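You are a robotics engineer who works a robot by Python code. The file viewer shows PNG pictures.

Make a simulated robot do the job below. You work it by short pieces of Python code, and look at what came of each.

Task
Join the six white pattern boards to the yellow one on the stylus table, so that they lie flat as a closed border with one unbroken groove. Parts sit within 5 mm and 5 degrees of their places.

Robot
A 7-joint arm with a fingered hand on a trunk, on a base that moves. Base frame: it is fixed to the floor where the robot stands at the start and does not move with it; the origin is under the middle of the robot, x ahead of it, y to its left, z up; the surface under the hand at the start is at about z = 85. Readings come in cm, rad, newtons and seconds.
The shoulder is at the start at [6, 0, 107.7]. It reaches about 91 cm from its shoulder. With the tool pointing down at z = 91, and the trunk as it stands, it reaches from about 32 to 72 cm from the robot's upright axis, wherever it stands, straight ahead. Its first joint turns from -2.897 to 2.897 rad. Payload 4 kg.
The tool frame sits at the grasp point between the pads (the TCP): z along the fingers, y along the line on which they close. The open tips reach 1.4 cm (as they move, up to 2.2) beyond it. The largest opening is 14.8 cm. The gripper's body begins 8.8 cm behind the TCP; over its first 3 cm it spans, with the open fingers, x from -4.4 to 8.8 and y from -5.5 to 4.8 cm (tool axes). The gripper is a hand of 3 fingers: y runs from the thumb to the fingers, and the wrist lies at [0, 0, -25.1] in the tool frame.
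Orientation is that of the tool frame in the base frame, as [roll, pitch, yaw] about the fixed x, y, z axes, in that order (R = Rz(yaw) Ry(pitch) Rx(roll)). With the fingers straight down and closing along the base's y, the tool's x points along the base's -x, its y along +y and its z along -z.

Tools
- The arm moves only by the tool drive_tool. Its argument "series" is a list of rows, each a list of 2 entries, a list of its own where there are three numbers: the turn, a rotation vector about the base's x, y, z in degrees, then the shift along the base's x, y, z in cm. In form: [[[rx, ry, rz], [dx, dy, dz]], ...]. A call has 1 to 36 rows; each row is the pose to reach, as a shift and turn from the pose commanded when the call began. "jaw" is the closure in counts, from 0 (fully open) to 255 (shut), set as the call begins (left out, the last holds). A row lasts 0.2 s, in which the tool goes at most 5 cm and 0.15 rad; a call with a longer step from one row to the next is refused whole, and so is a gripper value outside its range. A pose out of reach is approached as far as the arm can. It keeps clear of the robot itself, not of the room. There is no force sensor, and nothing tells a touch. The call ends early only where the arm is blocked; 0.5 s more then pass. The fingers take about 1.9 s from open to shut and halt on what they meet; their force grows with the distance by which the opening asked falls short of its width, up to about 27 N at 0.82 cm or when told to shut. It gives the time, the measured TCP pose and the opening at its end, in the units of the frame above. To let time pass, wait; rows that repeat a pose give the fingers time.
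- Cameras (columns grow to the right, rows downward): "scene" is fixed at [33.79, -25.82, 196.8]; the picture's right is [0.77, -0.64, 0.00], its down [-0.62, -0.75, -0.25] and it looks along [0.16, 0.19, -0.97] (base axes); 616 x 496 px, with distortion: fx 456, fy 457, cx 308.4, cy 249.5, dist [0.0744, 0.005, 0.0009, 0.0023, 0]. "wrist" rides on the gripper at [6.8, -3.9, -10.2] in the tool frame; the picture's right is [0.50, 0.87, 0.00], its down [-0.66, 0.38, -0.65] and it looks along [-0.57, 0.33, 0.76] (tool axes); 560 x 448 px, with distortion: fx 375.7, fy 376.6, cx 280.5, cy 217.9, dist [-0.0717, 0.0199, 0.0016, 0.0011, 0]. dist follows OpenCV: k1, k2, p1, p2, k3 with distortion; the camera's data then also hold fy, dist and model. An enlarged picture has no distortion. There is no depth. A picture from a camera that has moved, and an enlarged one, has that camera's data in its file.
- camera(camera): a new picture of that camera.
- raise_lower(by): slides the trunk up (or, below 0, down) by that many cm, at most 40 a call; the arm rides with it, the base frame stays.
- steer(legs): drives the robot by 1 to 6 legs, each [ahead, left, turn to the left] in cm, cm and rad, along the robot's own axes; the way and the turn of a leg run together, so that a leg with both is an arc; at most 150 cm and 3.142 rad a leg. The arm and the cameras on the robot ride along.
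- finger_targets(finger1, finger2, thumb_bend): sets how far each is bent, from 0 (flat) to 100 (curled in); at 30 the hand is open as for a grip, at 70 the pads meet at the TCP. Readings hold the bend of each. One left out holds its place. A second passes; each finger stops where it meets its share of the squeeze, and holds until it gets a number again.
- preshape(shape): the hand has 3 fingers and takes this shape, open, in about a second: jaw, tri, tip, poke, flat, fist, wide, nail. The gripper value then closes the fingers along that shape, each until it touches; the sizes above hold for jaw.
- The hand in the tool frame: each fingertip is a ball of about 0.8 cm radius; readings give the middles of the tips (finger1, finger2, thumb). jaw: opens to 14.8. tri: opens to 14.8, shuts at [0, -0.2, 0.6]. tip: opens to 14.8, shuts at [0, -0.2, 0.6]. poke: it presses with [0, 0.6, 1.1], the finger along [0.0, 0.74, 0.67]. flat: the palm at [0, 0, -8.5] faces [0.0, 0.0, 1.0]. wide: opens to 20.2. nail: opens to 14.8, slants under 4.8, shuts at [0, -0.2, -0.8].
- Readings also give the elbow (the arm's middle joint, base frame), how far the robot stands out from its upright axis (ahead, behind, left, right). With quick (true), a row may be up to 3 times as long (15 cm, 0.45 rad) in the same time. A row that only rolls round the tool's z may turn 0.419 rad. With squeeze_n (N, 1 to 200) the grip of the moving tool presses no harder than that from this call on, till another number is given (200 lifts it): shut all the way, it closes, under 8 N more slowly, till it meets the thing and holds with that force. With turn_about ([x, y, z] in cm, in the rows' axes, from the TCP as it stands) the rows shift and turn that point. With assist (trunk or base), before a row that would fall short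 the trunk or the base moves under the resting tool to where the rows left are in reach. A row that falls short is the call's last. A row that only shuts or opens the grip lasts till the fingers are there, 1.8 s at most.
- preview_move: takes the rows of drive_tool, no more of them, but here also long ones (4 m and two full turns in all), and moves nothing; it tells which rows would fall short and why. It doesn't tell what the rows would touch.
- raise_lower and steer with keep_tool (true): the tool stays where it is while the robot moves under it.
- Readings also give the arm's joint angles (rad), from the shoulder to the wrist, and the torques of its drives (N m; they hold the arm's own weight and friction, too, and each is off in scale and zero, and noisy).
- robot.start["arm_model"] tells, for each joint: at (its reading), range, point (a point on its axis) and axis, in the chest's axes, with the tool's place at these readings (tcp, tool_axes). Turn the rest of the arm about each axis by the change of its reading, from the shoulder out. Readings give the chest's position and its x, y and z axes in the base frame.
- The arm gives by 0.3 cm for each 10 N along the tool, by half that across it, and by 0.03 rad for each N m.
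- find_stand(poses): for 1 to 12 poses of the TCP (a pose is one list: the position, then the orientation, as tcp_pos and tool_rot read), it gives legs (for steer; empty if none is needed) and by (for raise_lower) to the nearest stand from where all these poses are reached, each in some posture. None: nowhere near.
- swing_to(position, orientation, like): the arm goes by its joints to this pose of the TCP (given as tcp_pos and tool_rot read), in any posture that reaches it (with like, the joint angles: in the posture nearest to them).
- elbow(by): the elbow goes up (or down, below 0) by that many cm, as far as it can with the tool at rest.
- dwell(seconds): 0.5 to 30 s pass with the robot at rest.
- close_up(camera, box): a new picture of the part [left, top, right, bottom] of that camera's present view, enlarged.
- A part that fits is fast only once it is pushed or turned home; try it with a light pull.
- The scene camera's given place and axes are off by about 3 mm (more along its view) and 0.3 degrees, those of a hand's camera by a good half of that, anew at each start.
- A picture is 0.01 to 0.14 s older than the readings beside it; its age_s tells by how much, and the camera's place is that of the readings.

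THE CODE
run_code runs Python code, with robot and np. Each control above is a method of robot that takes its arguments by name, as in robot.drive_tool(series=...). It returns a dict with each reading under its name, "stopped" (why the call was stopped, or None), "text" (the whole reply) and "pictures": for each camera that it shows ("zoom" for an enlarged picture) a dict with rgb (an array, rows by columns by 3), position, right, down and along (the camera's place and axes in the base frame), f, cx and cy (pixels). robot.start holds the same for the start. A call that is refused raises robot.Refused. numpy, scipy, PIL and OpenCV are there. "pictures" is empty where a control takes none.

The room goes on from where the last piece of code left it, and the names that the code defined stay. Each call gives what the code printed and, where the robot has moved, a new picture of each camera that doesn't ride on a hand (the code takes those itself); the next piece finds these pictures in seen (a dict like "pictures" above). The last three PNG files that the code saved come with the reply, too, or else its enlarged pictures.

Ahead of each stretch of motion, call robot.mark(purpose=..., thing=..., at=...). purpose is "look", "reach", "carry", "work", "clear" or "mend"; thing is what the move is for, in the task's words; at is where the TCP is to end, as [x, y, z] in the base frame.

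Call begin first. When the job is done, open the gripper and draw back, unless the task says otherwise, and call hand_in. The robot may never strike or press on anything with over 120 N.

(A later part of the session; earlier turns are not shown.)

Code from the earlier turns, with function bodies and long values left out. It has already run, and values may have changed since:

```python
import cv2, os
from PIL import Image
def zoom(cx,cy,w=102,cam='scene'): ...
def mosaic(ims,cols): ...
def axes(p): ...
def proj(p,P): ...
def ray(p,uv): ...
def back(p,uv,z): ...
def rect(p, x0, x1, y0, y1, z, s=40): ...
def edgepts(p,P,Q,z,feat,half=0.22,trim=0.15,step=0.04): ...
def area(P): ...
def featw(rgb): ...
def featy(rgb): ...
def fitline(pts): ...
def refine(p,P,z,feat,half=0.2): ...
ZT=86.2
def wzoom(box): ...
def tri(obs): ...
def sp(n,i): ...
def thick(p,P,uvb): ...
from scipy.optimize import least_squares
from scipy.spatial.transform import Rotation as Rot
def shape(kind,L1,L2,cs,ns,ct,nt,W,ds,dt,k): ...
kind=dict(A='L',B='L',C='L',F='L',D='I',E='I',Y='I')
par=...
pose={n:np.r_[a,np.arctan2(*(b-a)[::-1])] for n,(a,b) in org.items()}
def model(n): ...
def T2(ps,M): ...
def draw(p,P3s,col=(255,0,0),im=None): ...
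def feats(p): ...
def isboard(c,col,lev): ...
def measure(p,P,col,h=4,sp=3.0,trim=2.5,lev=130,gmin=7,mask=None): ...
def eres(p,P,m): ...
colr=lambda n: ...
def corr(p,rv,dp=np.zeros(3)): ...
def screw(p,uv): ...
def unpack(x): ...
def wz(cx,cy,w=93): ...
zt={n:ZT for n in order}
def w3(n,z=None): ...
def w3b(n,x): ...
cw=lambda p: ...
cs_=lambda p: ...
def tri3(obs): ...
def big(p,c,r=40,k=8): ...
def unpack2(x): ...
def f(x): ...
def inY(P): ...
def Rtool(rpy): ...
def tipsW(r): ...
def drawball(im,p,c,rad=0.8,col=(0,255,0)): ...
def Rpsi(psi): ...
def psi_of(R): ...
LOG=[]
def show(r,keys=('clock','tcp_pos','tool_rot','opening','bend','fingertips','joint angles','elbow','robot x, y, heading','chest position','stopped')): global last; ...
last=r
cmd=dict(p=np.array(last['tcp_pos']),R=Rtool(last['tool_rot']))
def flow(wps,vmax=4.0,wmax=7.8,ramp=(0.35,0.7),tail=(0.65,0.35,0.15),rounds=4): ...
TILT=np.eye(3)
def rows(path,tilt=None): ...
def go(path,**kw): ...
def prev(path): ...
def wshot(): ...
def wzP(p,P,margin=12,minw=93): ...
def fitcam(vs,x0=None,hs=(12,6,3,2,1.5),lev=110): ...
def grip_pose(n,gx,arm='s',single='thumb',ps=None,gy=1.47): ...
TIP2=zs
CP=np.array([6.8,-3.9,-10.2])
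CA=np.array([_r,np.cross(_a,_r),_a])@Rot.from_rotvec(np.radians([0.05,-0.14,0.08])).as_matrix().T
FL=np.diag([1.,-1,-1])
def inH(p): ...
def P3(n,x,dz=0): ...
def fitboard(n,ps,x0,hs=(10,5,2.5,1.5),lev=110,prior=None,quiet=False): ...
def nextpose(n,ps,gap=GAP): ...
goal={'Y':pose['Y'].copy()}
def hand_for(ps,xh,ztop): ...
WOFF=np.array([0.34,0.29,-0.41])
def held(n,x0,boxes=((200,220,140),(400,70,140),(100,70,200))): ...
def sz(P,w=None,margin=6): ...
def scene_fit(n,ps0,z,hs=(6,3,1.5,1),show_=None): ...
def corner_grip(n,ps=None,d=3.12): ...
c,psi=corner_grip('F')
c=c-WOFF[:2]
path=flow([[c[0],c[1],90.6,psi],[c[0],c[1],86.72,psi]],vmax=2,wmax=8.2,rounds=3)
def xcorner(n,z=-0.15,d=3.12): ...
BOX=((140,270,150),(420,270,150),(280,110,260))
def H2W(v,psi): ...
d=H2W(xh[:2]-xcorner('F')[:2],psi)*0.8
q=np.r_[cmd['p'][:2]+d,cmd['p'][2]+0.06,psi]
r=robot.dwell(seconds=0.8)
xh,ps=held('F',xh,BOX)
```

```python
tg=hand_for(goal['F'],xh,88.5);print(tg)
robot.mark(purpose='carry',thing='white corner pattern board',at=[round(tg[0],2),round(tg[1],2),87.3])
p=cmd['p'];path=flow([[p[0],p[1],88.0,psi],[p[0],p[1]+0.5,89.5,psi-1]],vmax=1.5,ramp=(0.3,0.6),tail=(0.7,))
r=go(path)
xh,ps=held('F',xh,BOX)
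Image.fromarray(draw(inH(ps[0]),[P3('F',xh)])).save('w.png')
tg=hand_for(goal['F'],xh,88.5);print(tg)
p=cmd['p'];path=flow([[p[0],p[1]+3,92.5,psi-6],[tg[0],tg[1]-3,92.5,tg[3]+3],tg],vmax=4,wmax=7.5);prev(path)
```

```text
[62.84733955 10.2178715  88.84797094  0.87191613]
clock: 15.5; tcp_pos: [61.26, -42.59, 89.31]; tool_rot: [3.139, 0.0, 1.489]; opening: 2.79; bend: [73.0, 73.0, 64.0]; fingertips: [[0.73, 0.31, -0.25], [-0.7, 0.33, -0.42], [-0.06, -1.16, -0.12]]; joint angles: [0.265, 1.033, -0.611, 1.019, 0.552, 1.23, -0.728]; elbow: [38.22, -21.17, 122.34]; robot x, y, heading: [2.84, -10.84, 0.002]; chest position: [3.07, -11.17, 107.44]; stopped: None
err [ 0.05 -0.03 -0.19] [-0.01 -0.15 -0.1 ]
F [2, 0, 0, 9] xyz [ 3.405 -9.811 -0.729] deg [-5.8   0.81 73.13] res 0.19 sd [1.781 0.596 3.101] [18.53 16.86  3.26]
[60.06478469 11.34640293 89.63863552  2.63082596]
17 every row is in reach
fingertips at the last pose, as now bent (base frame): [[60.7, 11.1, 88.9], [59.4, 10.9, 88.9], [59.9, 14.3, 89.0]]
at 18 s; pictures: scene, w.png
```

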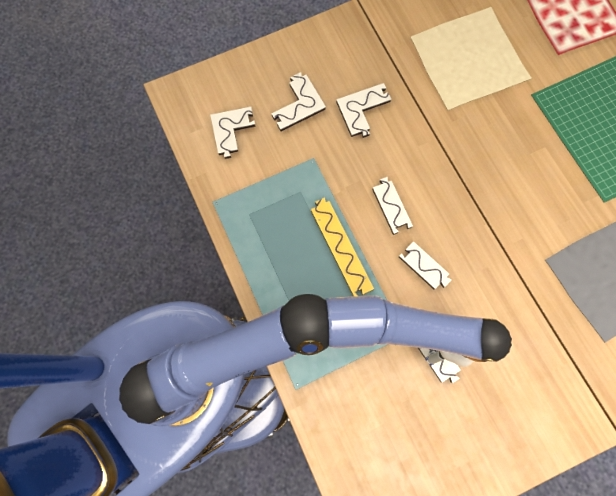

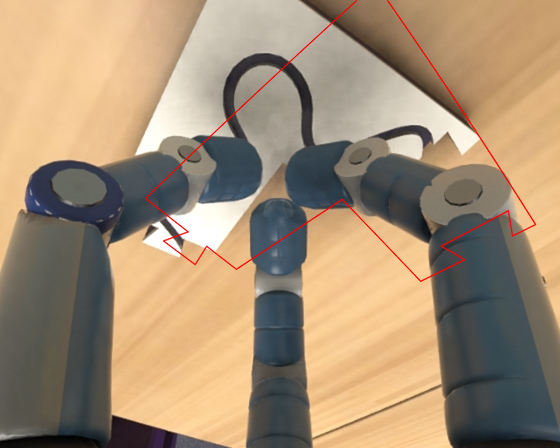

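```python
r=robot.camera(camera='wrist');print(r.keys());W5=r['pictures']['wrist']
xc=np.r_[0,0,0,WOFF]
cc=back(corr(W5,xc[:3],xc[3:]),np.array([(481,137),(284,163),(219,251),(135,173)]),ZT)[:,:2];print(cc)
th=np.arctan2(*(cc[2]-cc[1])[::-1])-np.pi/2
o=cc[1]-T2([0,0,th],[par['F'][0]-5.22,5.22]);print(o,np.degrees(th))
xF=fitboard('F',[corr(W5,xc[:3],xc[3:])],np.r_[o,ZT,0,0,th],hs=(10,6,4,2,1.5))
xs,p=scene_fit('F',xF[[0,1,5]],ZT,hs=(10,6,3,1.5,1))
zs=[wz(275,185,130),wz(180,190,180)]
Image.fromarray(mosaic([draw(p,[P3('F',xs)]),draw(corr(W5,xc[:3],xc[3:]),[P3('F',xF)])]+[np.clip(z['rgb']*1.4,0,255).astype(np.uint8) for z in zs],2)).save('m1.png')
# finger geometry from the earlier zoom (r=5.84), finger1
def onplane(p,uv,ang,off):
    q=inH(p);e=np.array([np.cos(ang),-np.sin(ang),0]);nrm=np.array([-e[1],e[0],0]);nrm*=np.sign(nrm@q['position'])
    d=ray(q,uv);t=(off-q['position']@nrm)/(d@nrm);X=q['position']+t*d;return np.array([X@e,X[2]]).round(2)
print('axle f1',onplane(TIP2[2],(1557-1120,190),np.radians(30),0.88),'thumb',onplane(TIP2[1],(772-560,243),np.radians(-90),0.88))
print('apex f1',onplane(TIP2[2],(1208-1120,235),np.radians(30),0.),'thumb',onplane(TIP2[1],(1015-560,222),np.radians(-90),0.))
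```

```text
dict_keys(['stopped', 'text', 'taken', 'pictures'])
[[ 68.47085242 -38.30880752]
 [ 61.95165457 -42.76971839]
 [ 61.24095477 -48.7863971 ]
 [ 56.46626395 -45.85307263]]
[ 68.41050526 -38.27635781] -186.73665413905067
F [214] xyz [ 68.386 -38.306  86.3  ] deg [-2.0000e-02 -1.2000e-01 -1.8773e+02] res 0.06 sd [0.004 0.003 0.008] [0.17 0.25 0.04]
F [159] xyz [ 68.389 -38.467  86.2  ] deg [   0.      0.   -187.68] res 0.04 sd [0.003 0.004 0.   ] [0.   0.   0.02]
axle f1 [6.85 1.43] thumb [6.17 1.69]
apex f1 [ 5.3  -1.36] thumb [ 5.3  -1.24]
at 19 s; pictures: m1.png
```

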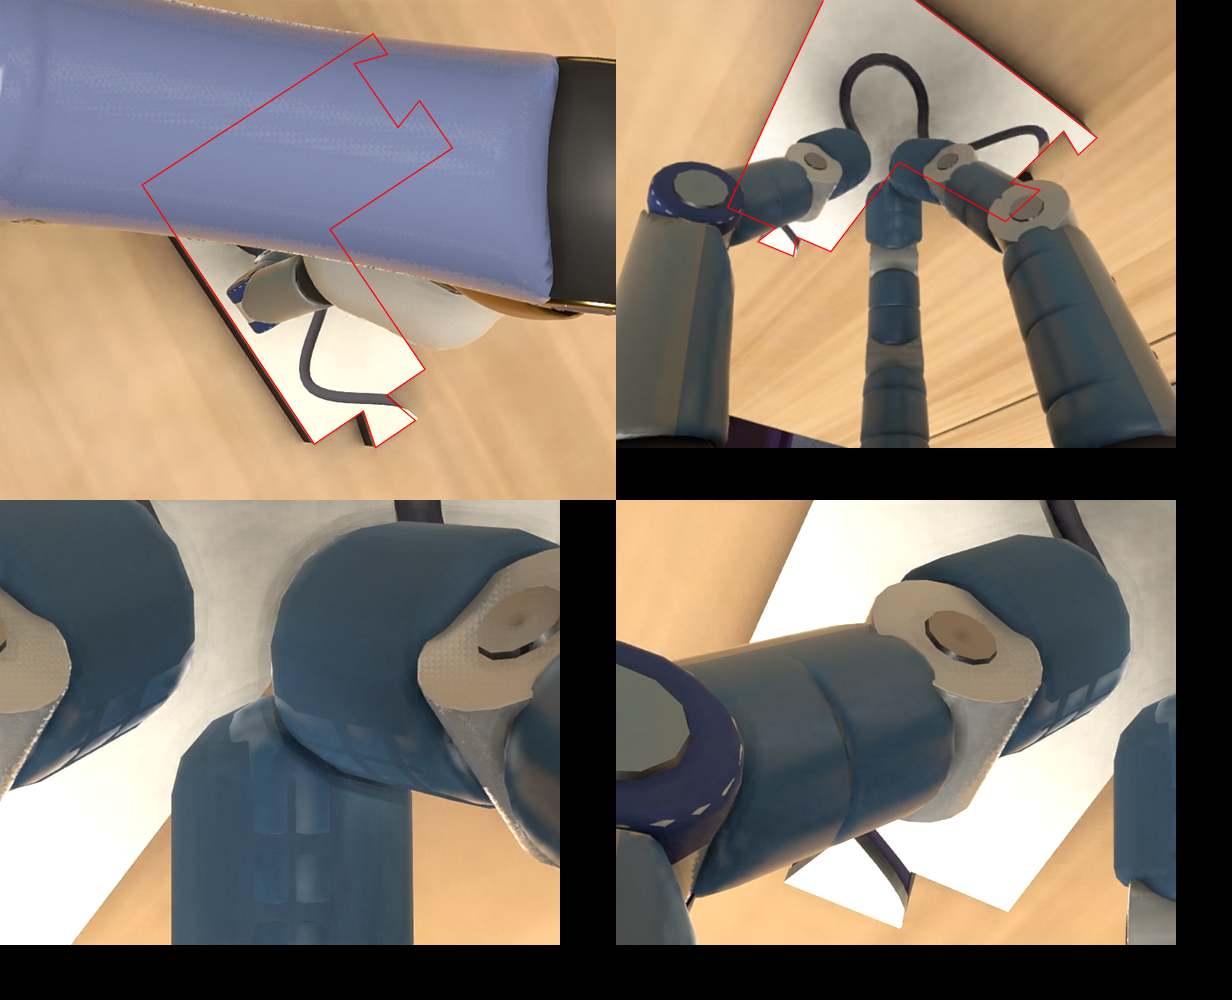

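```python
pose['F']=xs[[0,1,5]].copy();pose['F'][2]%=2*np.pi
c,psi=corner_grip('F');c=c-WOFF[:2]+[-0.03,0.1];print(c,psi)
robot.mark(purpose='mend',thing='white corner pattern board',at=[round(c[0],2),round(c[1],2),86.72])
a=flow([[c[0],c[1],89.6,psi]],vmax=0.7,wmax=2.2,tail=(0.8,0.5))
path=np.vstack([a,[[c[0],c[1],z,psi] for z in (89.2,88.3,87.4,86.9,86.72)]]);print(len(a))
r=go(path,jaw=100,squeeze_n=8);print(r['joint torques'])
xh,ps=held('F',xcorner('F',-0.05),BOX);print(xcorner('F'))
Image.fromarray(draw(inH(ps[0]),[P3('F',xh)])).save('w.png')
```

```text
[ 59.686392   -40.68269772] 97.32483615487297
8
clock: 21.8; tcp_pos: [59.76, -40.76, 86.76]; tool_rot: [3.136, 0.0, 1.696]; opening: 9.06; bend: [46.0, 46.0, 46.0]; fingertips: [[4.54, 2.68, 0.67], [-4.47, 2.61, 0.54], [0.03, -5.33, 0.58]]; joint angles: [0.237, 0.981, -0.553, 1.197, 0.518, 1.094, -0.942]; elbow: [37.73, -19.74, 123.45]; robot x, y, heading: [2.84, -10.84, 0.002]; chest position: [3.06, -11.17, 107.44]; stopped: None
err [ 0.07 -0.08  0.04] [ 0.04 -0.32 -0.15]
[0.44, -18.42, -3.01, -5.79, 0.02, 0.01, 0.04]
F [330, 311, 289, 216] xyz [ 1.082 -8.484 -0.11 ] deg [3.600e-01 2.000e-02 7.523e+01] res 0.17 sd [0.001 0.    0.001] [0.01 0.01 0.  ]
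[ 0.9464597  -8.52251861 -0.15        0.          0.          1.30899694]
at 22 s; pictures: scene, w.png
```

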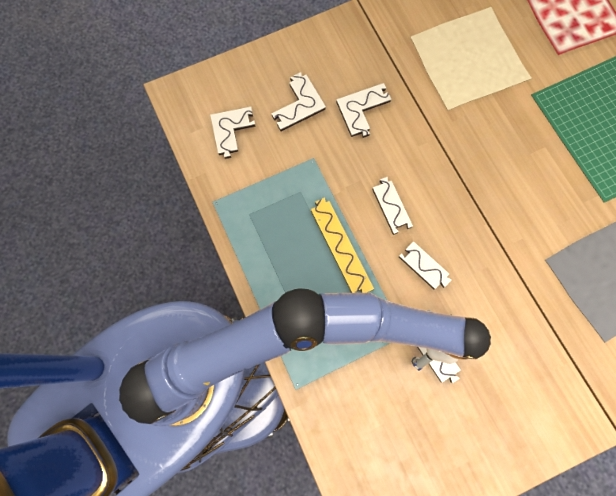

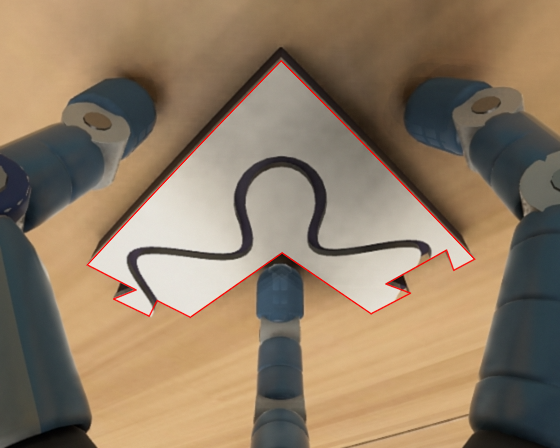

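```python
def gap(r,xh,n):
    T=np.array(r['fingertips'])@FL;P=P3(n,xh)[:,:2];out=[]
    for t in T:
        d=[]
        for a,b in zip(P,np.roll(P,-1,0)):
            s=np.clip((t[:2]-a)@(b-a)/((b-a)@(b-a)),0,1);d.append(np.linalg.norm(a+s*(b-a)-t[:2]))
        Rb=Rot.from_rotvec([xh[3],xh[4],0]);nz=Rb.apply([0,0,1]);out.append((round(min(d),2),round(float((t-xh[:3])@nz),2)))
    print('  tip to edge, tip above top:',[(float(a),b) for a,b in out])
K2=('clock','tcp_pos','opening','bend','fingertips','joint torques')
r=robot.drive_tool(series=[[[0,0,0],[0,0,0]]],jaw=158,squeeze_n=8);show(r,K2)
xh,ps=held('F',xh,BOX);gap(r,xh,'F')
r=robot.dwell(seconds=0.7);show(r,K2)
xh,ps=held('F',xh,BOX);gap(r,xh,'F')
Image.fromarray(draw(inH(ps[0]),[P3('F',xh)])).resize((1120,896)).save('w.png')
```

```text
clock: 22.8; tcp_pos: [59.75, -40.76, 86.72]; opening: 6.2; bend: [54.0, 54.0, 53.0]; fingertips: [[3.33, 1.83, 0.52], [-3.3, 1.9, 0.6], [0.01, -3.77, 0.53]]; joint torques: [0.41, -18.78, -3.26, -6.14, 0.01, 0.12, 0.01]
F [312, 316, 291, 171] xyz [ 1.037e+00 -8.440e+00 -3.000e-03] deg [ 0.41 -0.36 75.03] res 0.17 sd [0.001 0.    0.001] [0.01 0.01 0.  ]
  tip to edge, tip above top: [(0.51, -0.58), (0.66, -0.62), (0.42, -0.61)]
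clock: 23.5; tcp_pos: [59.76, -40.76, 86.72]; opening: 6.2; bend: [54.0, 54.0, 53.0]; fingertips: [[3.33, 1.83, 0.52], [-3.3, 1.9, 0.6], [0.01, -3.77, 0.53]]; joint torques: [0.24, -19.34, -3.3, -5.89, 0.0, 0.06, 0.01]
F [314, 316, 291, 194] xyz [ 1.033e+00 -8.445e+00 -7.000e-03] deg [ 0.44 -0.38 75.  ] res 0.16 sd [0.001 0.    0.001] [0.01 0.01 0.  ]
  tip to edge, tip above top: [(0.51, -0.58), (0.66, -0.61), (0.43, -0.61)]
at 24 s; pictures: scene, w.png
```

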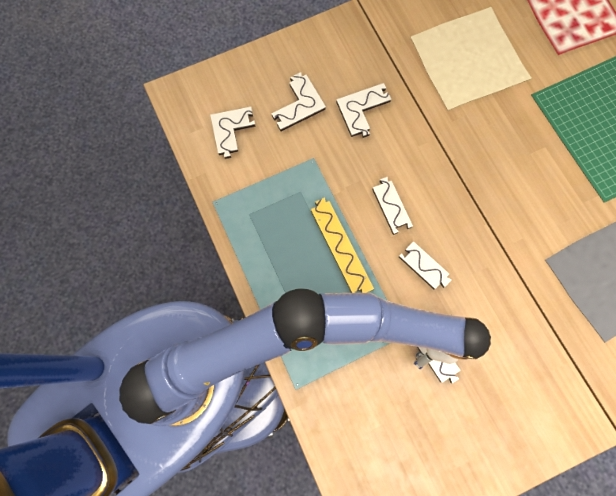

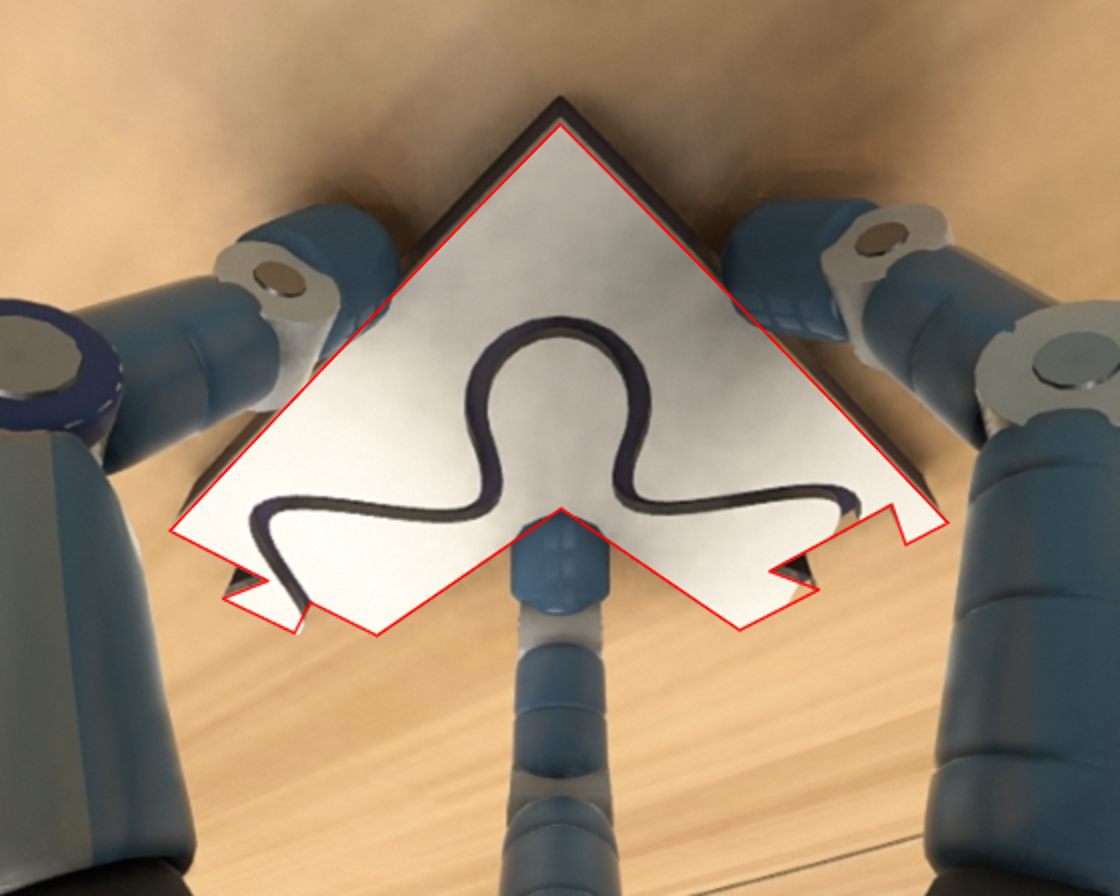

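```python
robot.mark(purpose='carry',thing='white corner pattern board',at=[62.85,10.2,87.3])
p=cmd['p'];r=go(np.array([[p[0],p[1],p[2]+dz,psi] for dz in (0.25,0.6,0.9)]));print(r['joint torques'])
xh,ps=held('F',xh,BOX);gap(r,xh,'F')
r=robot.dwell(seconds=1.0);show(r,K2)
xh,ps=held('F',xh,BOX);gap(r,xh,'F')
Image.fromarray(draw(inH(ps[0]),[P3('F',xh)])).save('w.png')
```

```text
clock: 24.5; tcp_pos: [59.76, -40.7, 87.57]; tool_rot: [3.136, 0.0, 1.696]; opening: 6.2; bend: [54.0, 54.0, 53.0]; fingertips: [[3.33, 1.83, 0.52], [-3.3, 1.9, 0.6], [0.01, -3.77, 0.53]]; joint angles: [0.234, 0.965, -0.557, 1.197, 0.511, 1.11, -0.939]; elbow: [37.52, -19.83, 124.33]; robot x, y, heading: [2.84, -10.84, 0.002]; chest position: [3.07, -11.17, 107.44]; stopped: None
err [ 0.07 -0.02 -0.05] [ 0.04 -0.32 -0.15]
[0.17, -19.27, -3.3, -5.75, -0.01, 0.09, 0.0]
F [294, 316, 290, 158] xyz [ 1.034e+00 -8.445e+00 -5.000e-03] deg [ 0.43 -0.42 75.02] res 0.16 sd [0.001 0.001 0.001] [0.01 0.01 0.  ]
  tip to edge, tip above top: [(0.51, -0.58), (0.66, -0.61), (0.43, -0.61)]
clock: 25.5; tcp_pos: [59.77, -40.7, 87.54]; opening: 6.2; bend: [54.0, 54.0, 53.0]; fingertips: [[3.33, 1.83, 0.52], [-3.3, 1.9, 0.6], [0.01, -3.77, 0.53]]; joint torques: [0.18, -19.27, -3.35, -5.95, 0.01, 0.06, 0.01]
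F [304, 316, 291, 177] xyz [ 1.034e+00 -8.445e+00 -5.000e-03] deg [ 0.43 -0.42 75.02] res 0.16 sd [0.001 0.    0.001] [0.01 0.01 0.  ]
  tip to edge, tip above top: [(0.51, -0.58), (0.66, -0.61), (0.43, -0.61)]
at 26 s; pictures: scene, w.png
```

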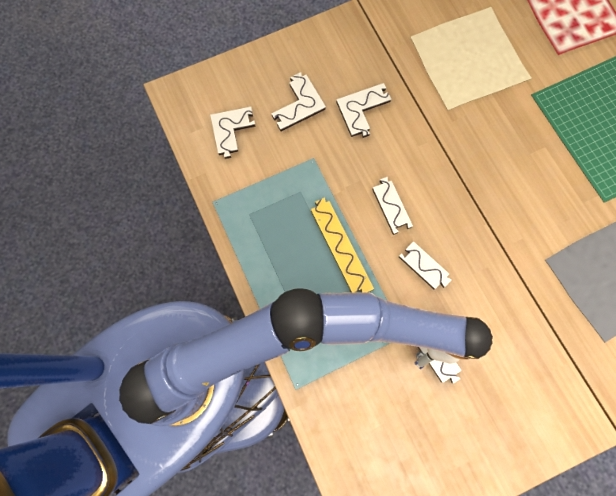

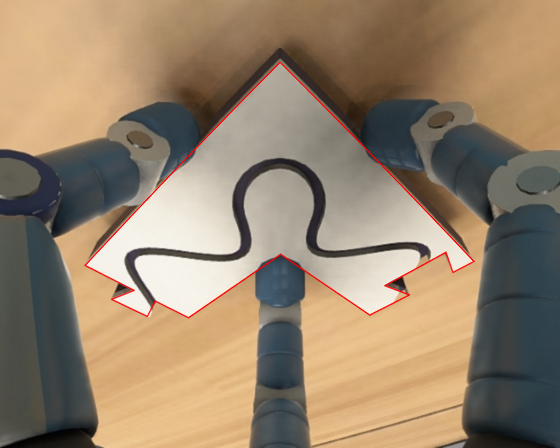

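```python
def Rb(x): return Rot.from_rotvec([x[3],x[4],0]).as_matrix()@Rot.from_rotvec([0,0,x[5]]).as_matrix()
def Rz(a): return Rot.from_rotvec([0,0,a]).as_matrix()
def hand_full(ps,xh,ztop):
    RH=Rz(ps[2])@Rb(xh).T;pos=np.r_[ps[:2],ztop]-RH@xh[:3]
    th=ps[2]-xh[5];return np.r_[pos-WOFF,np.degrees(th)],RH@Rz(-th)
def rows(path,tilt=None):
    T0=cmd['R']@Rpsi(cmd['psi']).T;dv=Rot.from_matrix(TILT@T0.T).as_rotvec();n=len(path)
    return [[np.degrees(Rot.from_matrix(Rot.from_rotvec(dv*min(1,(i+1)/max(1,n-2))).as_matrix()@T0@Rpsi(q[3])@cmd['R'].T).as_rotvec()).round(4).tolist(),(q[:3]-cmd['p']).round(4).tolist()] for i,q in enumerate(path)]
tg,TILT=hand_full(goal['F'],xh,88.6);print(tg,np.degrees(Rot.from_matrix(TILT).as_rotvec()))
p=cmd['p'];path=flow([[p[0],p[1]+1,92.3,psi-3],[tg[0],tg[1]-3,92.3,tg[3]+3],tg],vmax=3.6,wmax=7);print(path.round(1));prev(path)
r=go(path)
xh,ps=held('F',xh,BOX);gap(r,xh,'F')
Image.fromarray(draw(inH(ps[0]),[P3('F',xh)])).resize((1120,896)).save('w.png')
p=sz(P3('F',np.r_[goal['F'][:2],88.6,0,0,goal['F'][2]]),110);Image.fromarray(p['rgb']).save('m1.png')
```

```text
[62.77331435 10.13291287 88.95938859  0.74330318] [-4.33902452e-01  4.12242417e-01 -7.64432188e-15]
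[[ 59.7 -40.4  88.8  96.5]
 [ 59.8 -38.9  90.7  93.2]
 [ 60.  -35.5  91.5  86.4]
 [ 60.2 -32.   91.9  79.5]
 [ 60.4 -28.5  92.1  72.7]
 [ 60.7 -24.9  92.2  65.8]
 [ 60.9 -21.4  92.3  58.9]
 [ 61.1 -17.9  92.3  52.1]
 [ 61.4 -14.3  92.3  45.2]
 [ 61.6 -10.8  92.3  38.4]
 [ 61.8  -7.2  92.2  31.6]
 [ 62.   -3.7  92.1  24.9]
 [ 62.3  -0.2  92.   18.1]
 [ 62.5   3.4  91.7  11.5]
 [ 62.7   6.8  91.2   5.2]
 [ 62.8   8.9  90.2   2. ]
 [ 62.8   9.8  89.4   1.1]
 [ 62.8  10.1  89.    0.7]]
18 every row is in reach
fingertips at the last pose, as now bent (base frame): [[66.1, 8.2, 88.4], [59.5, 8.1, 88.3], [62.7, 13.9, 88.4]]
clock: 29.8; tcp_pos: [62.8, 10.12, 88.98]; tool_rot: [3.133, 0.002, 0.017]; opening: 6.08; bend: [54.0, 54.0, 53.0]; fingertips: [[3.21, 1.73, 0.66], [-3.4, 1.84, 0.61], [0.03, -3.85, 0.66]]; joint angles: [-0.838, 1.051, -0.901, 1.225, 0.799, 1.229, 1.496]; elbow: [31.72, 9.61, 122.6]; robot x, y, heading: [2.84, -10.84, 0.002]; chest position: [3.15, -11.28, 107.81]; stopped: None
err [ 0.03 -0.01  0.02] [-0.06 -0.3   0.23]
F [260, 311, 285, 161] xyz [ 0.944 -8.391 -0.009] deg [ 0.18 -1.15 74.82] res 0.14 sd [0.001 0.001 0.001] [0.01 0.01 0.  ]
  tip to edge, tip above top: [(0.44, -0.72), (0.69, -0.53), (0.47, -0.67)]
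at 30 s; pictures: scene, w.png, m1.png
```

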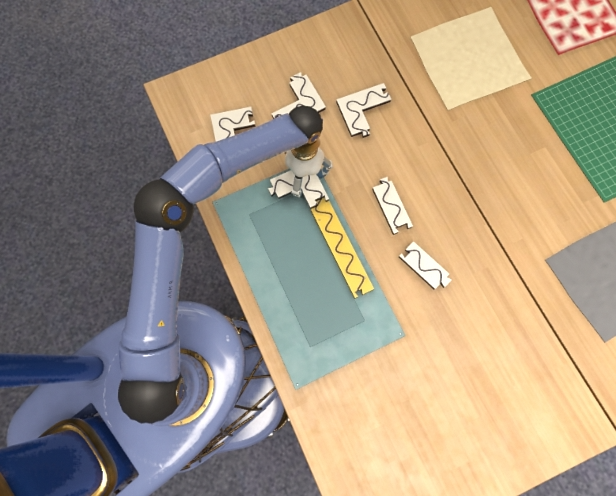

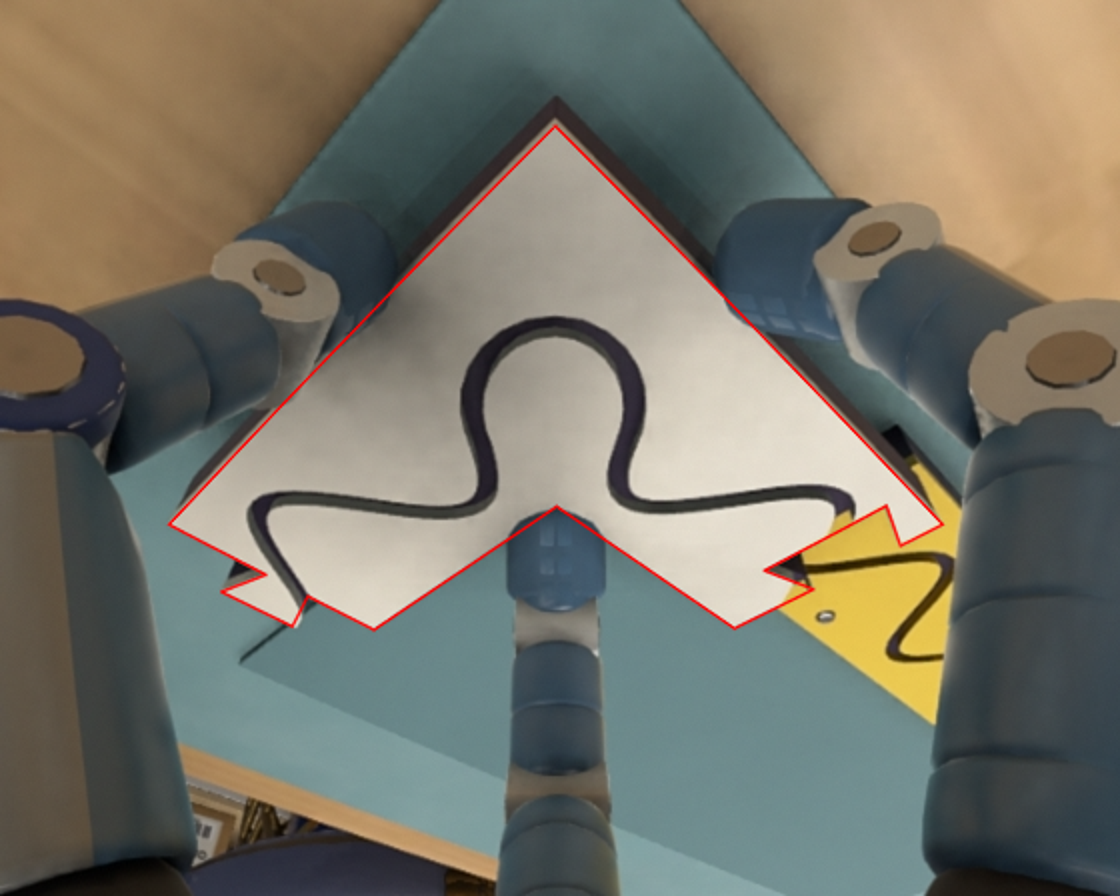

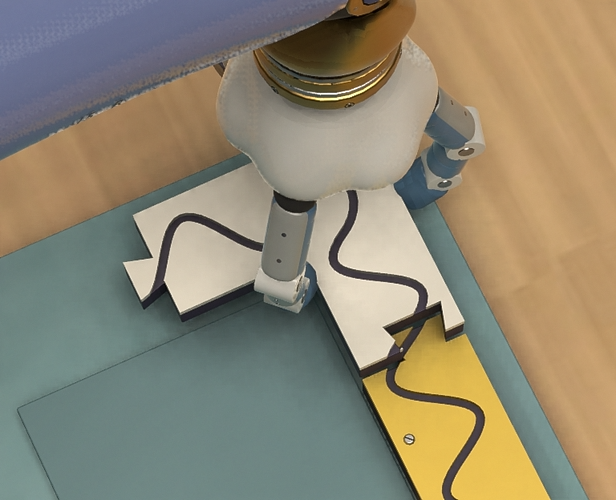

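```python
TH=1.35
def camW(p,hx):
    """wrist picture with the hand at hx=(x,y,z,rx,ry,psi) in the world"""
    R=Rb(hx);q=dict(p);q['position']=hx[:3]+R@(FL@CP);q['right'],q['down'],q['along']=(CA@FL)@R.T;return q
def hand_read(r):
    R=Rtool(r['tool_rot'])@FL;th=np.arctan2(R[1,0],R[0,0]);rv=Rot.from_matrix(R@Rz(-th)).as_rotvec()
    return np.r_[np.array(r['tcp_pos'])+WOFF,rv[:2],th+rv[2]]
def compose(hx,xh):
    R=Rb(hx)@Rb(xh);th=hx[5]+xh[5];rv=Rot.from_matrix(R@Rz(-th)).as_rotvec()
    return np.r_[hx[:3]+Rb(hx)@xh[:3],rv[:2],th+rv[2]]
def occl(p,n,xb):
    im=np.zeros(p['rgb'].shape[:2],np.uint8);A=P3(n,xb);B=P3(n,xb,-TH)
    a,b=proj(p,A),proj(p,B)
    for Q in [a,b]+[np.array([a[i],a[i-1],b[i-1],b[i]]) for i in range(len(a))]: cv2.fillPoly(im,[np.clip(Q,-2e4,2e4).astype(np.int32)],1)
    im=cv2.dilate(im,np.ones((7,7)))
    def m(X):
        u,v=proj(p,X).astype(int);return 0<=v<im.shape[0] and 0<=u<im.shape[1] and im[v,u]>0
    return m
def solve(n,xh,ps,statics,sps=None,hx=None,hs=(8,4,2,1.5),lev=105,seated=False):
    h0=hand_read(last);hx=h0.copy() if hx is None else hx.copy();xh=xh.copy();xh0=xh.copy()
    if sps is None: sps=[sz(P3(n,compose(hx,xh)))]
    for h in hs:
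        xb=compose(hx,xh)
        m1=[measure(inH(p),P3(n,xh),'w',h=min(h,3),lev=lev) for p in ps]
        m2=[measure(p,P3(n,xb),'w',h=h*0.7,lev=lev) for p in sps]
        m3=[]
        for p in ps:
            q=camW(p,hx);mk=None if seated else occl(q,n,xb)
            for k in statics:
                m=measure(q,w3(k),colr(k),h=h*(1 if 'dist' in p else 2),lev=lev-15,mask=mk)
                if len(m): m3.append((p,k,m))
        def f(y,parts=False):
            a,b=y[:6],y[6:];xb=compose(a,b)
            r1=np.concatenate([eres(inH(p),P3(n,b),m)+0.1 for p,m in zip(ps,m1)])
            r2=np.concatenate([np.zeros(0)]+[eres(p,P3(n,xb),m)+0.085 for p,m in zip(sps,m2)])
            r3=np.concatenate([np.zeros(0)]+[eres(camW(p,a),w3(k),m)+0.1 for p,k,m in m3])
            if parts: return r1,r2,r3
            return np.r_[r1*0.6,r2*2,r3*0.6,np.tile((a-h0)*np.r_[[0.6]*3,[30]*3],4)]
        s=least_squares(f,np.r_[hx,xh],loss='cauchy',f_scale=h/4,x_scale='jac');hx,xh=s.x[:6],s.x[6:]
    xb=compose(hx,xh);rr=f(s.x,True)
    print('n',[len(r) for r in rr],'res',[round(float(np.median(abs(r))),2) if len(r) else None for r in rr],'hand-read',(hx-h0)[:3].round(3),np.degrees(hx-h0)[3:].round(2))
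    return hx,xh,xb,sps
def ends(n,ps):
    M=model(n);L1,L2=par[n][:2]
    s=np.array([0.66,par[n][2]]);t=np.array([L1+0.66,par[n][4]]) if kind[n]=='I' else np.array([L1-par[n][4],L2+0.66])
    return np.array([s,t])
def report(n,xb,g):
    E=ends(n,g);Wp=np.c_[E,[-TH,-TH]]@Rb(xb).T+xb[:3];G=T2(g,E)
    for nm,w,gg,a in zip(('socket','tab'),Wp,G,(g[2],g[2]+(np.pi/2 if kind[n]=='L' else 0))):
        d=w[:2]-gg;print(f'  {nm}: along {d@[np.cos(a),np.sin(a)]:+.3f} inward {d@[-np.sin(a),np.cos(a)]:+.3f} bottom over seat {w[2]-(zt["Y"]-TH):+.3f}',end=';')
    print(' tilt',np.degrees(xb[3:5]).round(2),'yaw',round((np.degrees(xb[5]-g[2])+180)%360-180,2))
ps=ps+[wz(450,290,110)]
hx,xh,xb,sps=solve('F',xh,ps,['Y']);report('F',xb,goal['F'])
Image.fromarray(mosaic([draw(sps[0],[P3('F',xb)]),draw(camW(ps[-1],hx),[P3('F',xb),w3('Y')])],2)).save('m1.png')
```

```text
n [1194, 263, 228] res [0.17, 0.13, 0.08] hand-read [-0.099 -0.01  -0.078] [0.1  0.14 0.09]
  socket: along +0.004 inward +0.099 bottom over seat +1.705;  tab: along +0.115 inward +0.019 bottom over seat +1.545; tilt [-0.18 -0.93] yaw 0.13
at 30 s; pictures: m1.png
```

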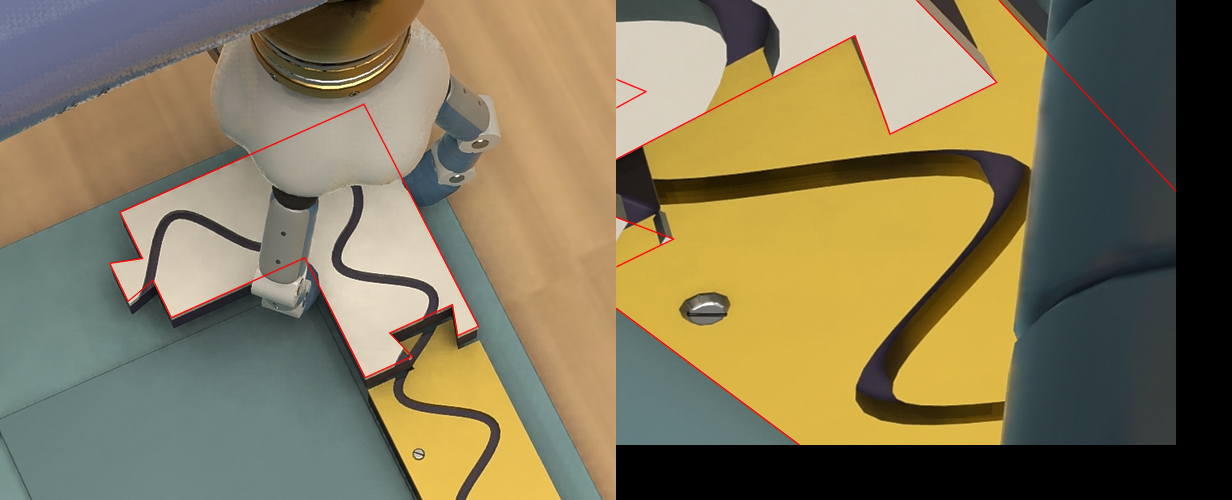

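```python
def target_cmd(xb,hx,g,over,gain=1.0):
    """commanded pose that puts the board flat at g with its bottom 'over' above the seat"""
    dR=Rz(g[2])@Rb(xb).T;dR=Rot.from_rotvec(Rot.from_matrix(dR).as_rotvec()*gain).as_matrix()
    new=np.r_[g[:2],zt['Y']+over]+(Rz(g[2])@Rb(xb).T)@(hx[:3]-xb[:3])
    d=new-hx[:3];d[:2]*=gain
    R=dR@cmd['R'];dpsi=np.degrees(Rot.from_matrix(dR).as_rotvec()[2]);ps_=cmd['psi']+dpsi
    return np.r_[cmd['p']+d,ps_],R@Rpsi(ps_).T
def look(n,statics,boxes,xh0,g,**kw):
    global hx,xh,xb,sps,ps
    xh,ps=held(n,xh0,boxes)
    hx,xh,xb,sps=solve(n,xh,ps,statics,**kw);report(n,xb,g)
tg,TILT=target_cmd(xb,hx,goal['F'],1.47);print(tg-np.r_[cmd['p'],cmd['psi']])
r=go(np.array([(np.r_[cmd['p'],cmd['psi']]+tg)/2,tg]))
BF=BOX+((450,290,110),)
look('F',['Y'],BF,xh,goal['F'])
```

```text
[ 0.13339839 -0.03367414 -0.22334023 -0.13043416]
clock: 30.5; tcp_pos: [62.94, 10.1, 88.6]; tool_rot: [3.132, 0.024, 0.012]; opening: 6.07; bend: [54.0, 54.0, 53.0]; fingertips: [[3.21, 1.73, 0.66], [-3.4, 1.84, 0.61], [0.03, -3.85, 0.66]]; joint angles: [-0.82, 1.065, -0.895, 1.196, 0.798, 1.257, 1.506]; elbow: [32.04, 9.49, 122.02]; robot x, y, heading: [2.84, -10.84, 0.002]; chest position: [3.16, -11.28, 107.81]; stopped: None
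err [ 0.03  0.   -0.14] [-0.32  0.02  0.08]
F [254, 311, 285, 164, 172] xyz [ 9.450e-01 -8.391e+00 -6.000e-03] deg [ 0.18 -1.18 74.82] res 0.16 sd [0.001 0.001 0.001] [0.01 0.01 0.  ]
n [1189, 266, 229] res [0.17, 0.1, 0.08] hand-read [-0.185 -0.095  0.087] [-0.01 -0.03  0.06]
  socket: along -0.101 inward +0.082 bottom over seat +1.526;  tab: along +0.058 inward +0.069 bottom over seat +1.484; tilt [-0.36  0.15] yaw -0.18
at 30 s; pictures: scene, 157_zoom.png, 158_zoom.png, 159_zoom.png
```

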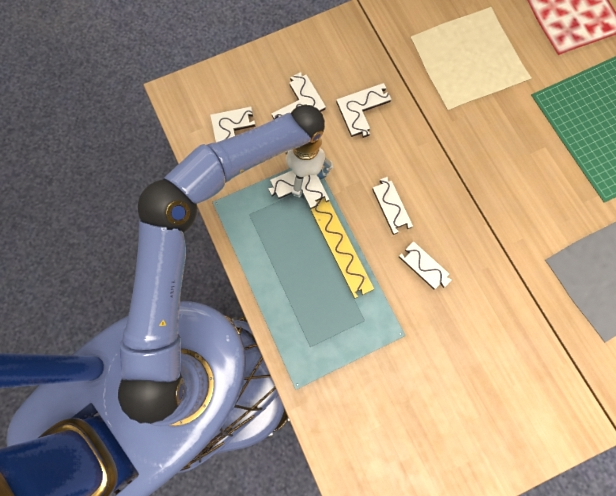

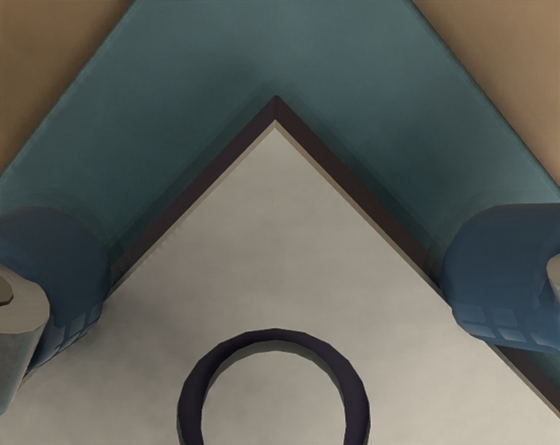

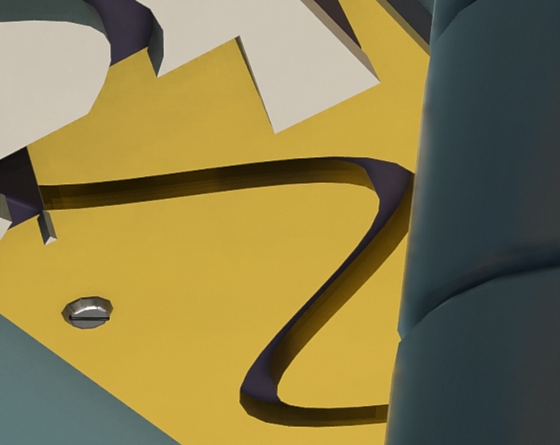

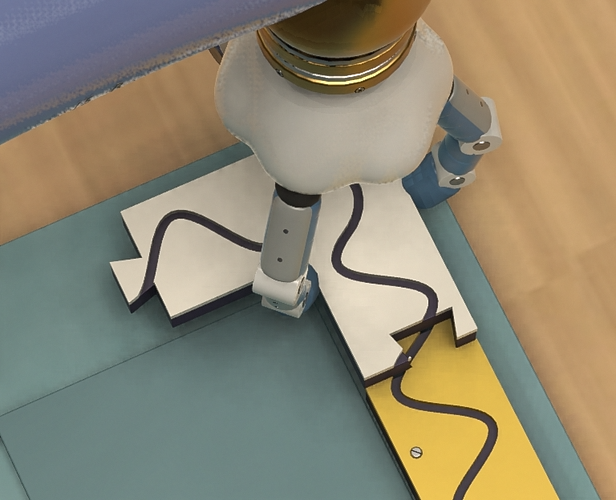

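```python
AM=robot.start['arm_model']
def fk(q):
    R=np.eye(3);t=np.zeros(3);ax=[];pt=[]
    for i in range(7):
        a=R@np.array(AM['axis'][i]);a/=np.linalg.norm(a);p=R@np.array(AM['point'][i])+t;ax.append(a);pt.append(p)
        Ri=Rot.from_rotvec(a*(q[i]-AM['at'][i])).as_matrix();t=Ri@(t-p)+p;R=Ri@R
    tcp=R@np.array(AM['tcp'])+t;Rt=R@np.array(AM['tool_axes']).T
    J=np.array([np.r_[np.cross(a,tcp-p),a] for a,p in zip(ax,pt)]).T
    return tcp,Rt,J
np.set_printoptions(suppress=True,linewidth=160)
q1=np.array(LOG[-2]['joint angles']);q2=np.array(LOG[-1]['joint angles'])
for l in LOG[-2:]:
    t,Rt,J=fk(l['joint angles']);print((t+l['chest position']).round(2),l['tcp_pos'],Rot.from_matrix(Rt).as_euler('xyz').round(3))
print(J.round(2));nv=np.linalg.svd(J)[2][-1];print('null',nv.round(3),'null part of the last step',(nv@(q2-q1)).round(4))
dxc=np.r_[0.133,-0.034,-0.223,np.radians([0.18,0.93,-0.13])];dxa=np.r_[0.054,-0.105,-0.215,np.radians([-0.18,1.08,-0.31])]
print('asked',(np.linalg.pinv(J)@dxc).round(4));print('seen ',(np.linalg.pinv(J)@dxa+nv*(nv@(q2-q1))).round(4));print('read ',(q2-q1).round(4))
hx1=hx.copy();look('F',['Y'],BF,xh,goal['F'])
```

```text
[62.86  9.82 88.94] [62.8, 10.12, 88.98] [3.133 0.004 0.015]
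[62.9   9.71 88.73] [62.94, 10.1, 88.6] [3.133 0.025 0.01 ]
[[ 20.99 -13.03 -22.38 -23.09   1.3  -25.01  -0.  ]
 [-53.74 -13.97  37.43 -27.7   23.81   1.38  -0.  ]
 [  0.   -52.01 -21.84 -21.79  -0.24   0.61   0.  ]
 [  0.    -0.73   0.6   -0.2    0.94   0.05  -0.02]
 [  0.     0.68   0.64   0.7   -0.05   1.    -0.01]
 [ -1.     0.     0.48  -0.68  -0.33  -0.01  -1.  ]]
null [ 0.243 -0.265  0.631  0.    -0.584 -0.253  0.259] null part of the last step 0.0005
asked [ 0.0181  0.0133  0.0071 -0.028   0.002   0.0225  0.0059]
seen  [ 0.0161  0.0148  0.0046 -0.0293 -0.0022  0.0264  0.012 ]
read  [ 0.018  0.014  0.006 -0.029 -0.001  0.028  0.01 ]
F [260, 311, 285, 165, 172] xyz [ 0.945 -8.391 -0.006] deg [ 0.18 -1.18 74.82] res 0.16 sd [0.001 0.001 0.001] [0.01 0.01 0.  ]
n [1196, 266, 229] res [0.17, 0.11, 0.08] hand-read [-0.185 -0.095  0.087] [-0.01 -0.03  0.06]
  socket: along -0.101 inward +0.082 bottom over seat +1.526;  tab: along +0.058 inward +0.069 bottom over seat +1.484; tilt [-0.36  0.15] yaw -0.18
at 30 s; pictures: 164_zoom.png, 165_zoom.png, 166_zoom.png
```

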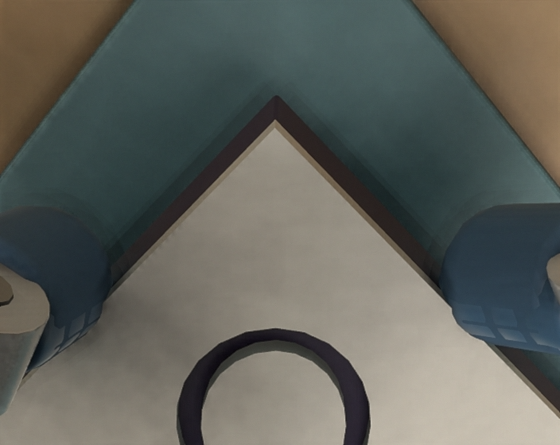

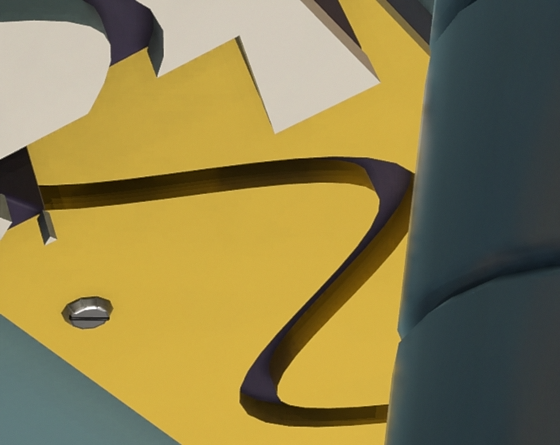

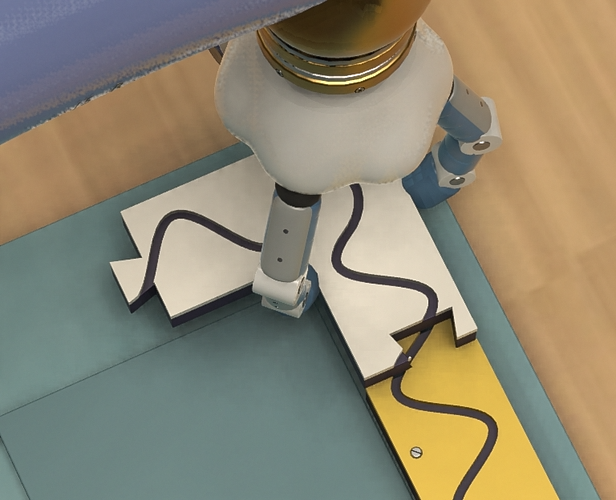

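```python
def bigstep(dp,at,q=None):
    """twist (at the TCP) that shifts the point 'at' (world, relative to TCP) by dp with joints 1-4 only"""
    q=last['joint angles'] if q is None else q
    t,Rt,J=fk(q);Rc=np.array(last['chest axes']).T;J=np.vstack([Rc@J[:3],Rc@J[3:]]);nv=np.linalg.svd(J)[2][-1]
    Jp=J[:3]+np.cross(J[3:].T,at).T
    dq=np.linalg.solve(np.vstack([Jp[:,:4],nv[:4]*30]),np.r_[dp,0]);tw=J[:,:4]@dq
    return tw,dq
def twist(tws,**kw):
    global TILT
    tws=np.atleast_2d(tws)
    r=robot.drive_tool(series=[[np.degrees(t[3:]).round(4).tolist(),t[:3].round(4).tolist()] for t in tws],**kw)
    t=tws[-1];cmd['p']=cmd['p']+t[:3];cmd['R']=Rot.from_rotvec(t[3:]).as_matrix()@cmd['R'];cmd['psi']+=np.degrees(t[5]);TILT=cmd['R']@Rpsi(cmd['psi']).T
    show(r,('clock','tcp_pos','tool_rot','fingertips','joint angles','joint torques','stopped'));return r
def jointpt(n,xb,g,k):
    E=ends(n,g)[k];w=np.r_[E,-TH]@Rb(xb).T+xb[:3];return w,T2(g,E)
HIST=[]
def nudge(n,g,k,over,gain=1.0):
    w,G=jointpt(n,xb,g,k);dp=np.r_[(G-w[:2])*gain,zt['Y']-TH+over-w[2]]
    tw,dq=bigstep(dp,w-hx[:3]);print('dp',dp.round(3),'dq',dq.round(4),'twist',tw[:3].round(3),np.degrees(tw[3:]).round(2))
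    HIST.append((hx.copy(),tw));return twist([tw/2,tw])
def moved():
    h0,tw=HIST[-1];d=np.r_[hx[:3]-h0[:3],Rot.from_matrix(Rb(hx)@Rb(h0).T).as_rotvec()];J=fk(last['joint angles'])[2]
    print('moved',d[:3].round(3),np.degrees(d[3:]).round(2),'joint miss',(np.linalg.pinv(J)@(d-tw)).round(4))
r=nudge('F',goal['F'],0,1.48)
look('F',['Y'],BF,xh,goal['F']);moved()
Image.fromarray(draw(sps[0],[P3('F',xb)])).save('m1.png')
```

```text
dp [ 0.105  0.078 -0.046] dq [ 0.0009  0.0027  0.0008 -0.005 ] twist [ 0.082  0.08  -0.049] [-0.03 -0.07  0.16]
clock: 31.1; tcp_pos: [62.91, 10.03, 88.59]; tool_rot: [3.132, 0.024, 0.012]; fingertips: [[3.31, 1.75, 0.59], [-3.31, 1.83, 0.59], [0.03, -3.85, 0.66]]; joint angles: [-0.819, 1.066, -0.894, 1.19, 0.798, 1.257, 1.51]; joint torques: [0.15, -19.36, -5.09, -4.63, 0.02, 0.02, -0.01]; stopped: None
F [256, 312, 286, 172, 173] xyz [ 0.948 -8.389  0.   ] deg [ 0.15 -1.1  74.82] res 0.17 sd [0.001 0.001 0.001] [0.01 0.01 0.  ]
n [1207, 265, 220] res [0.18, 0.1, 0.09] hand-read [-0.095  0.052  0.037] [ 0.05 -0.    0.08]
  socket: along -0.009 inward +0.040 bottom over seat +1.467;  tab: along +0.018 inward -0.021 bottom over seat +1.444; tilt [-0.34  0.26] yaw -0.17
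moved [ 0.06   0.077 -0.061] [0.06 0.03 0.01] joint miss [ 0.0012  0.      0.0006 -0.0002  0.0012  0.0015  0.0015]
at 31 s; pictures: scene, m1.png
```

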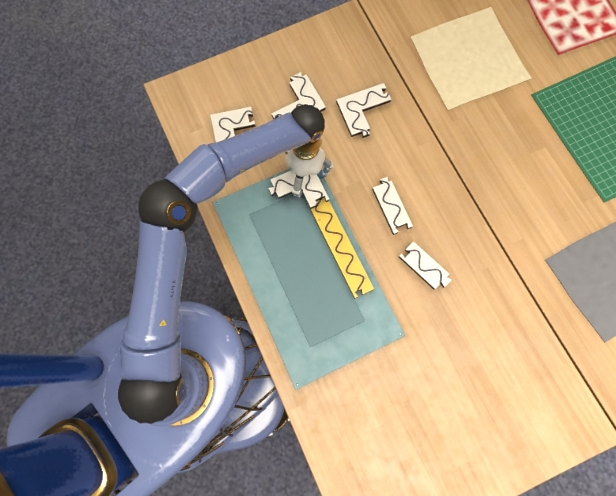

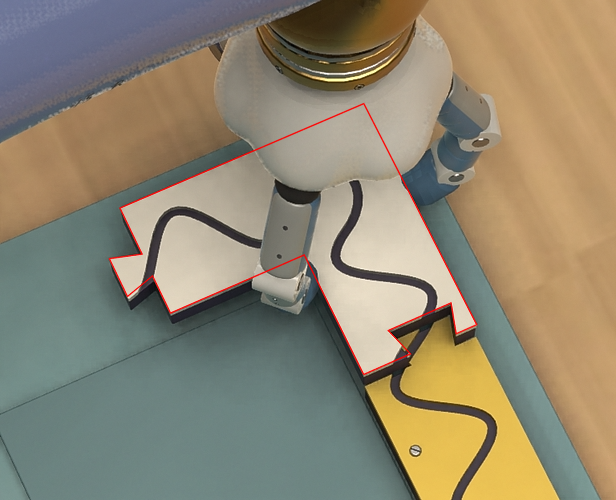

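```python
def enter(n,g,k,over,gain=1.0,pre=1.44):
    w,G=jointpt(n,xb,g,k);at=w-hx[:3];d=(G-w[:2])*gain;z0=zt['Y']-TH
    t1,_=bigstep(np.r_[d,min(0,z0+pre-w[2])],at);t2,dq=bigstep(np.r_[d,z0+over-w[2]],at)
    print('dp',d.round(3),round(z0+over-w[2],3),'dq',dq.round(4),np.degrees(t2[3:]).round(2))
    HIST.append((hx.copy(),t2));return twist([t1,(t1+t2)/2,t2])
r=enter('F',goal['F'],0,1.15)
look('F',['Y'],BF,xh,goal['F']);moved()
Image.fromarray(mosaic([draw(sps[0],[P3('F',xb)]),ps[-1]['rgb']],2)).save('m1.png')
```

```text
dp [ 0.041 -0.002] -0.317 dq [ 0.0025  0.008   0.0024 -0.0057] [-0.19  0.17  0.15]
clock: 32.0; tcp_pos: [63.08, 10.22, 88.28]; tool_rot: [3.132, 0.024, 0.012]; fingertips: [[3.31, 1.75, 0.59], [-3.27, 1.77, 0.55], [0.05, -3.84, 0.64]]; joint angles: [-0.817, 1.072, -0.89, 1.189, 0.801, 1.251, 1.51]; joint torques: [0.26, -18.86, -5.1, -4.87, 0.03, 0.06, -0.01]; stopped: None
F [253, 315, 290, 185, 178] xyz [ 0.959 -8.388  0.046] deg [-0.08 -0.59 74.81] res 0.17 sd [0.001 0.001 0.001] [0.01 0.01 0.  ]
n [1223, 263, 202] res [0.18, 0.1, 0.07] hand-read [-0.21  -0.088  0.048] [ 0.07 -0.09  0.06]
  socket: along +0.050 inward -0.000 bottom over seat +1.222;  tab: along -0.026 inward -0.083 bottom over seat +1.218; tilt [-0.56  0.67] yaw -0.19
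moved [ 0.054  0.05  -0.298] [ 0.01 -0.09 -0.02] joint miss [-0.002  -0.0033 -0.0002  0.0058  0.0029 -0.0061 -0.0001]
at 32 s; pictures: scene, m1.png
```

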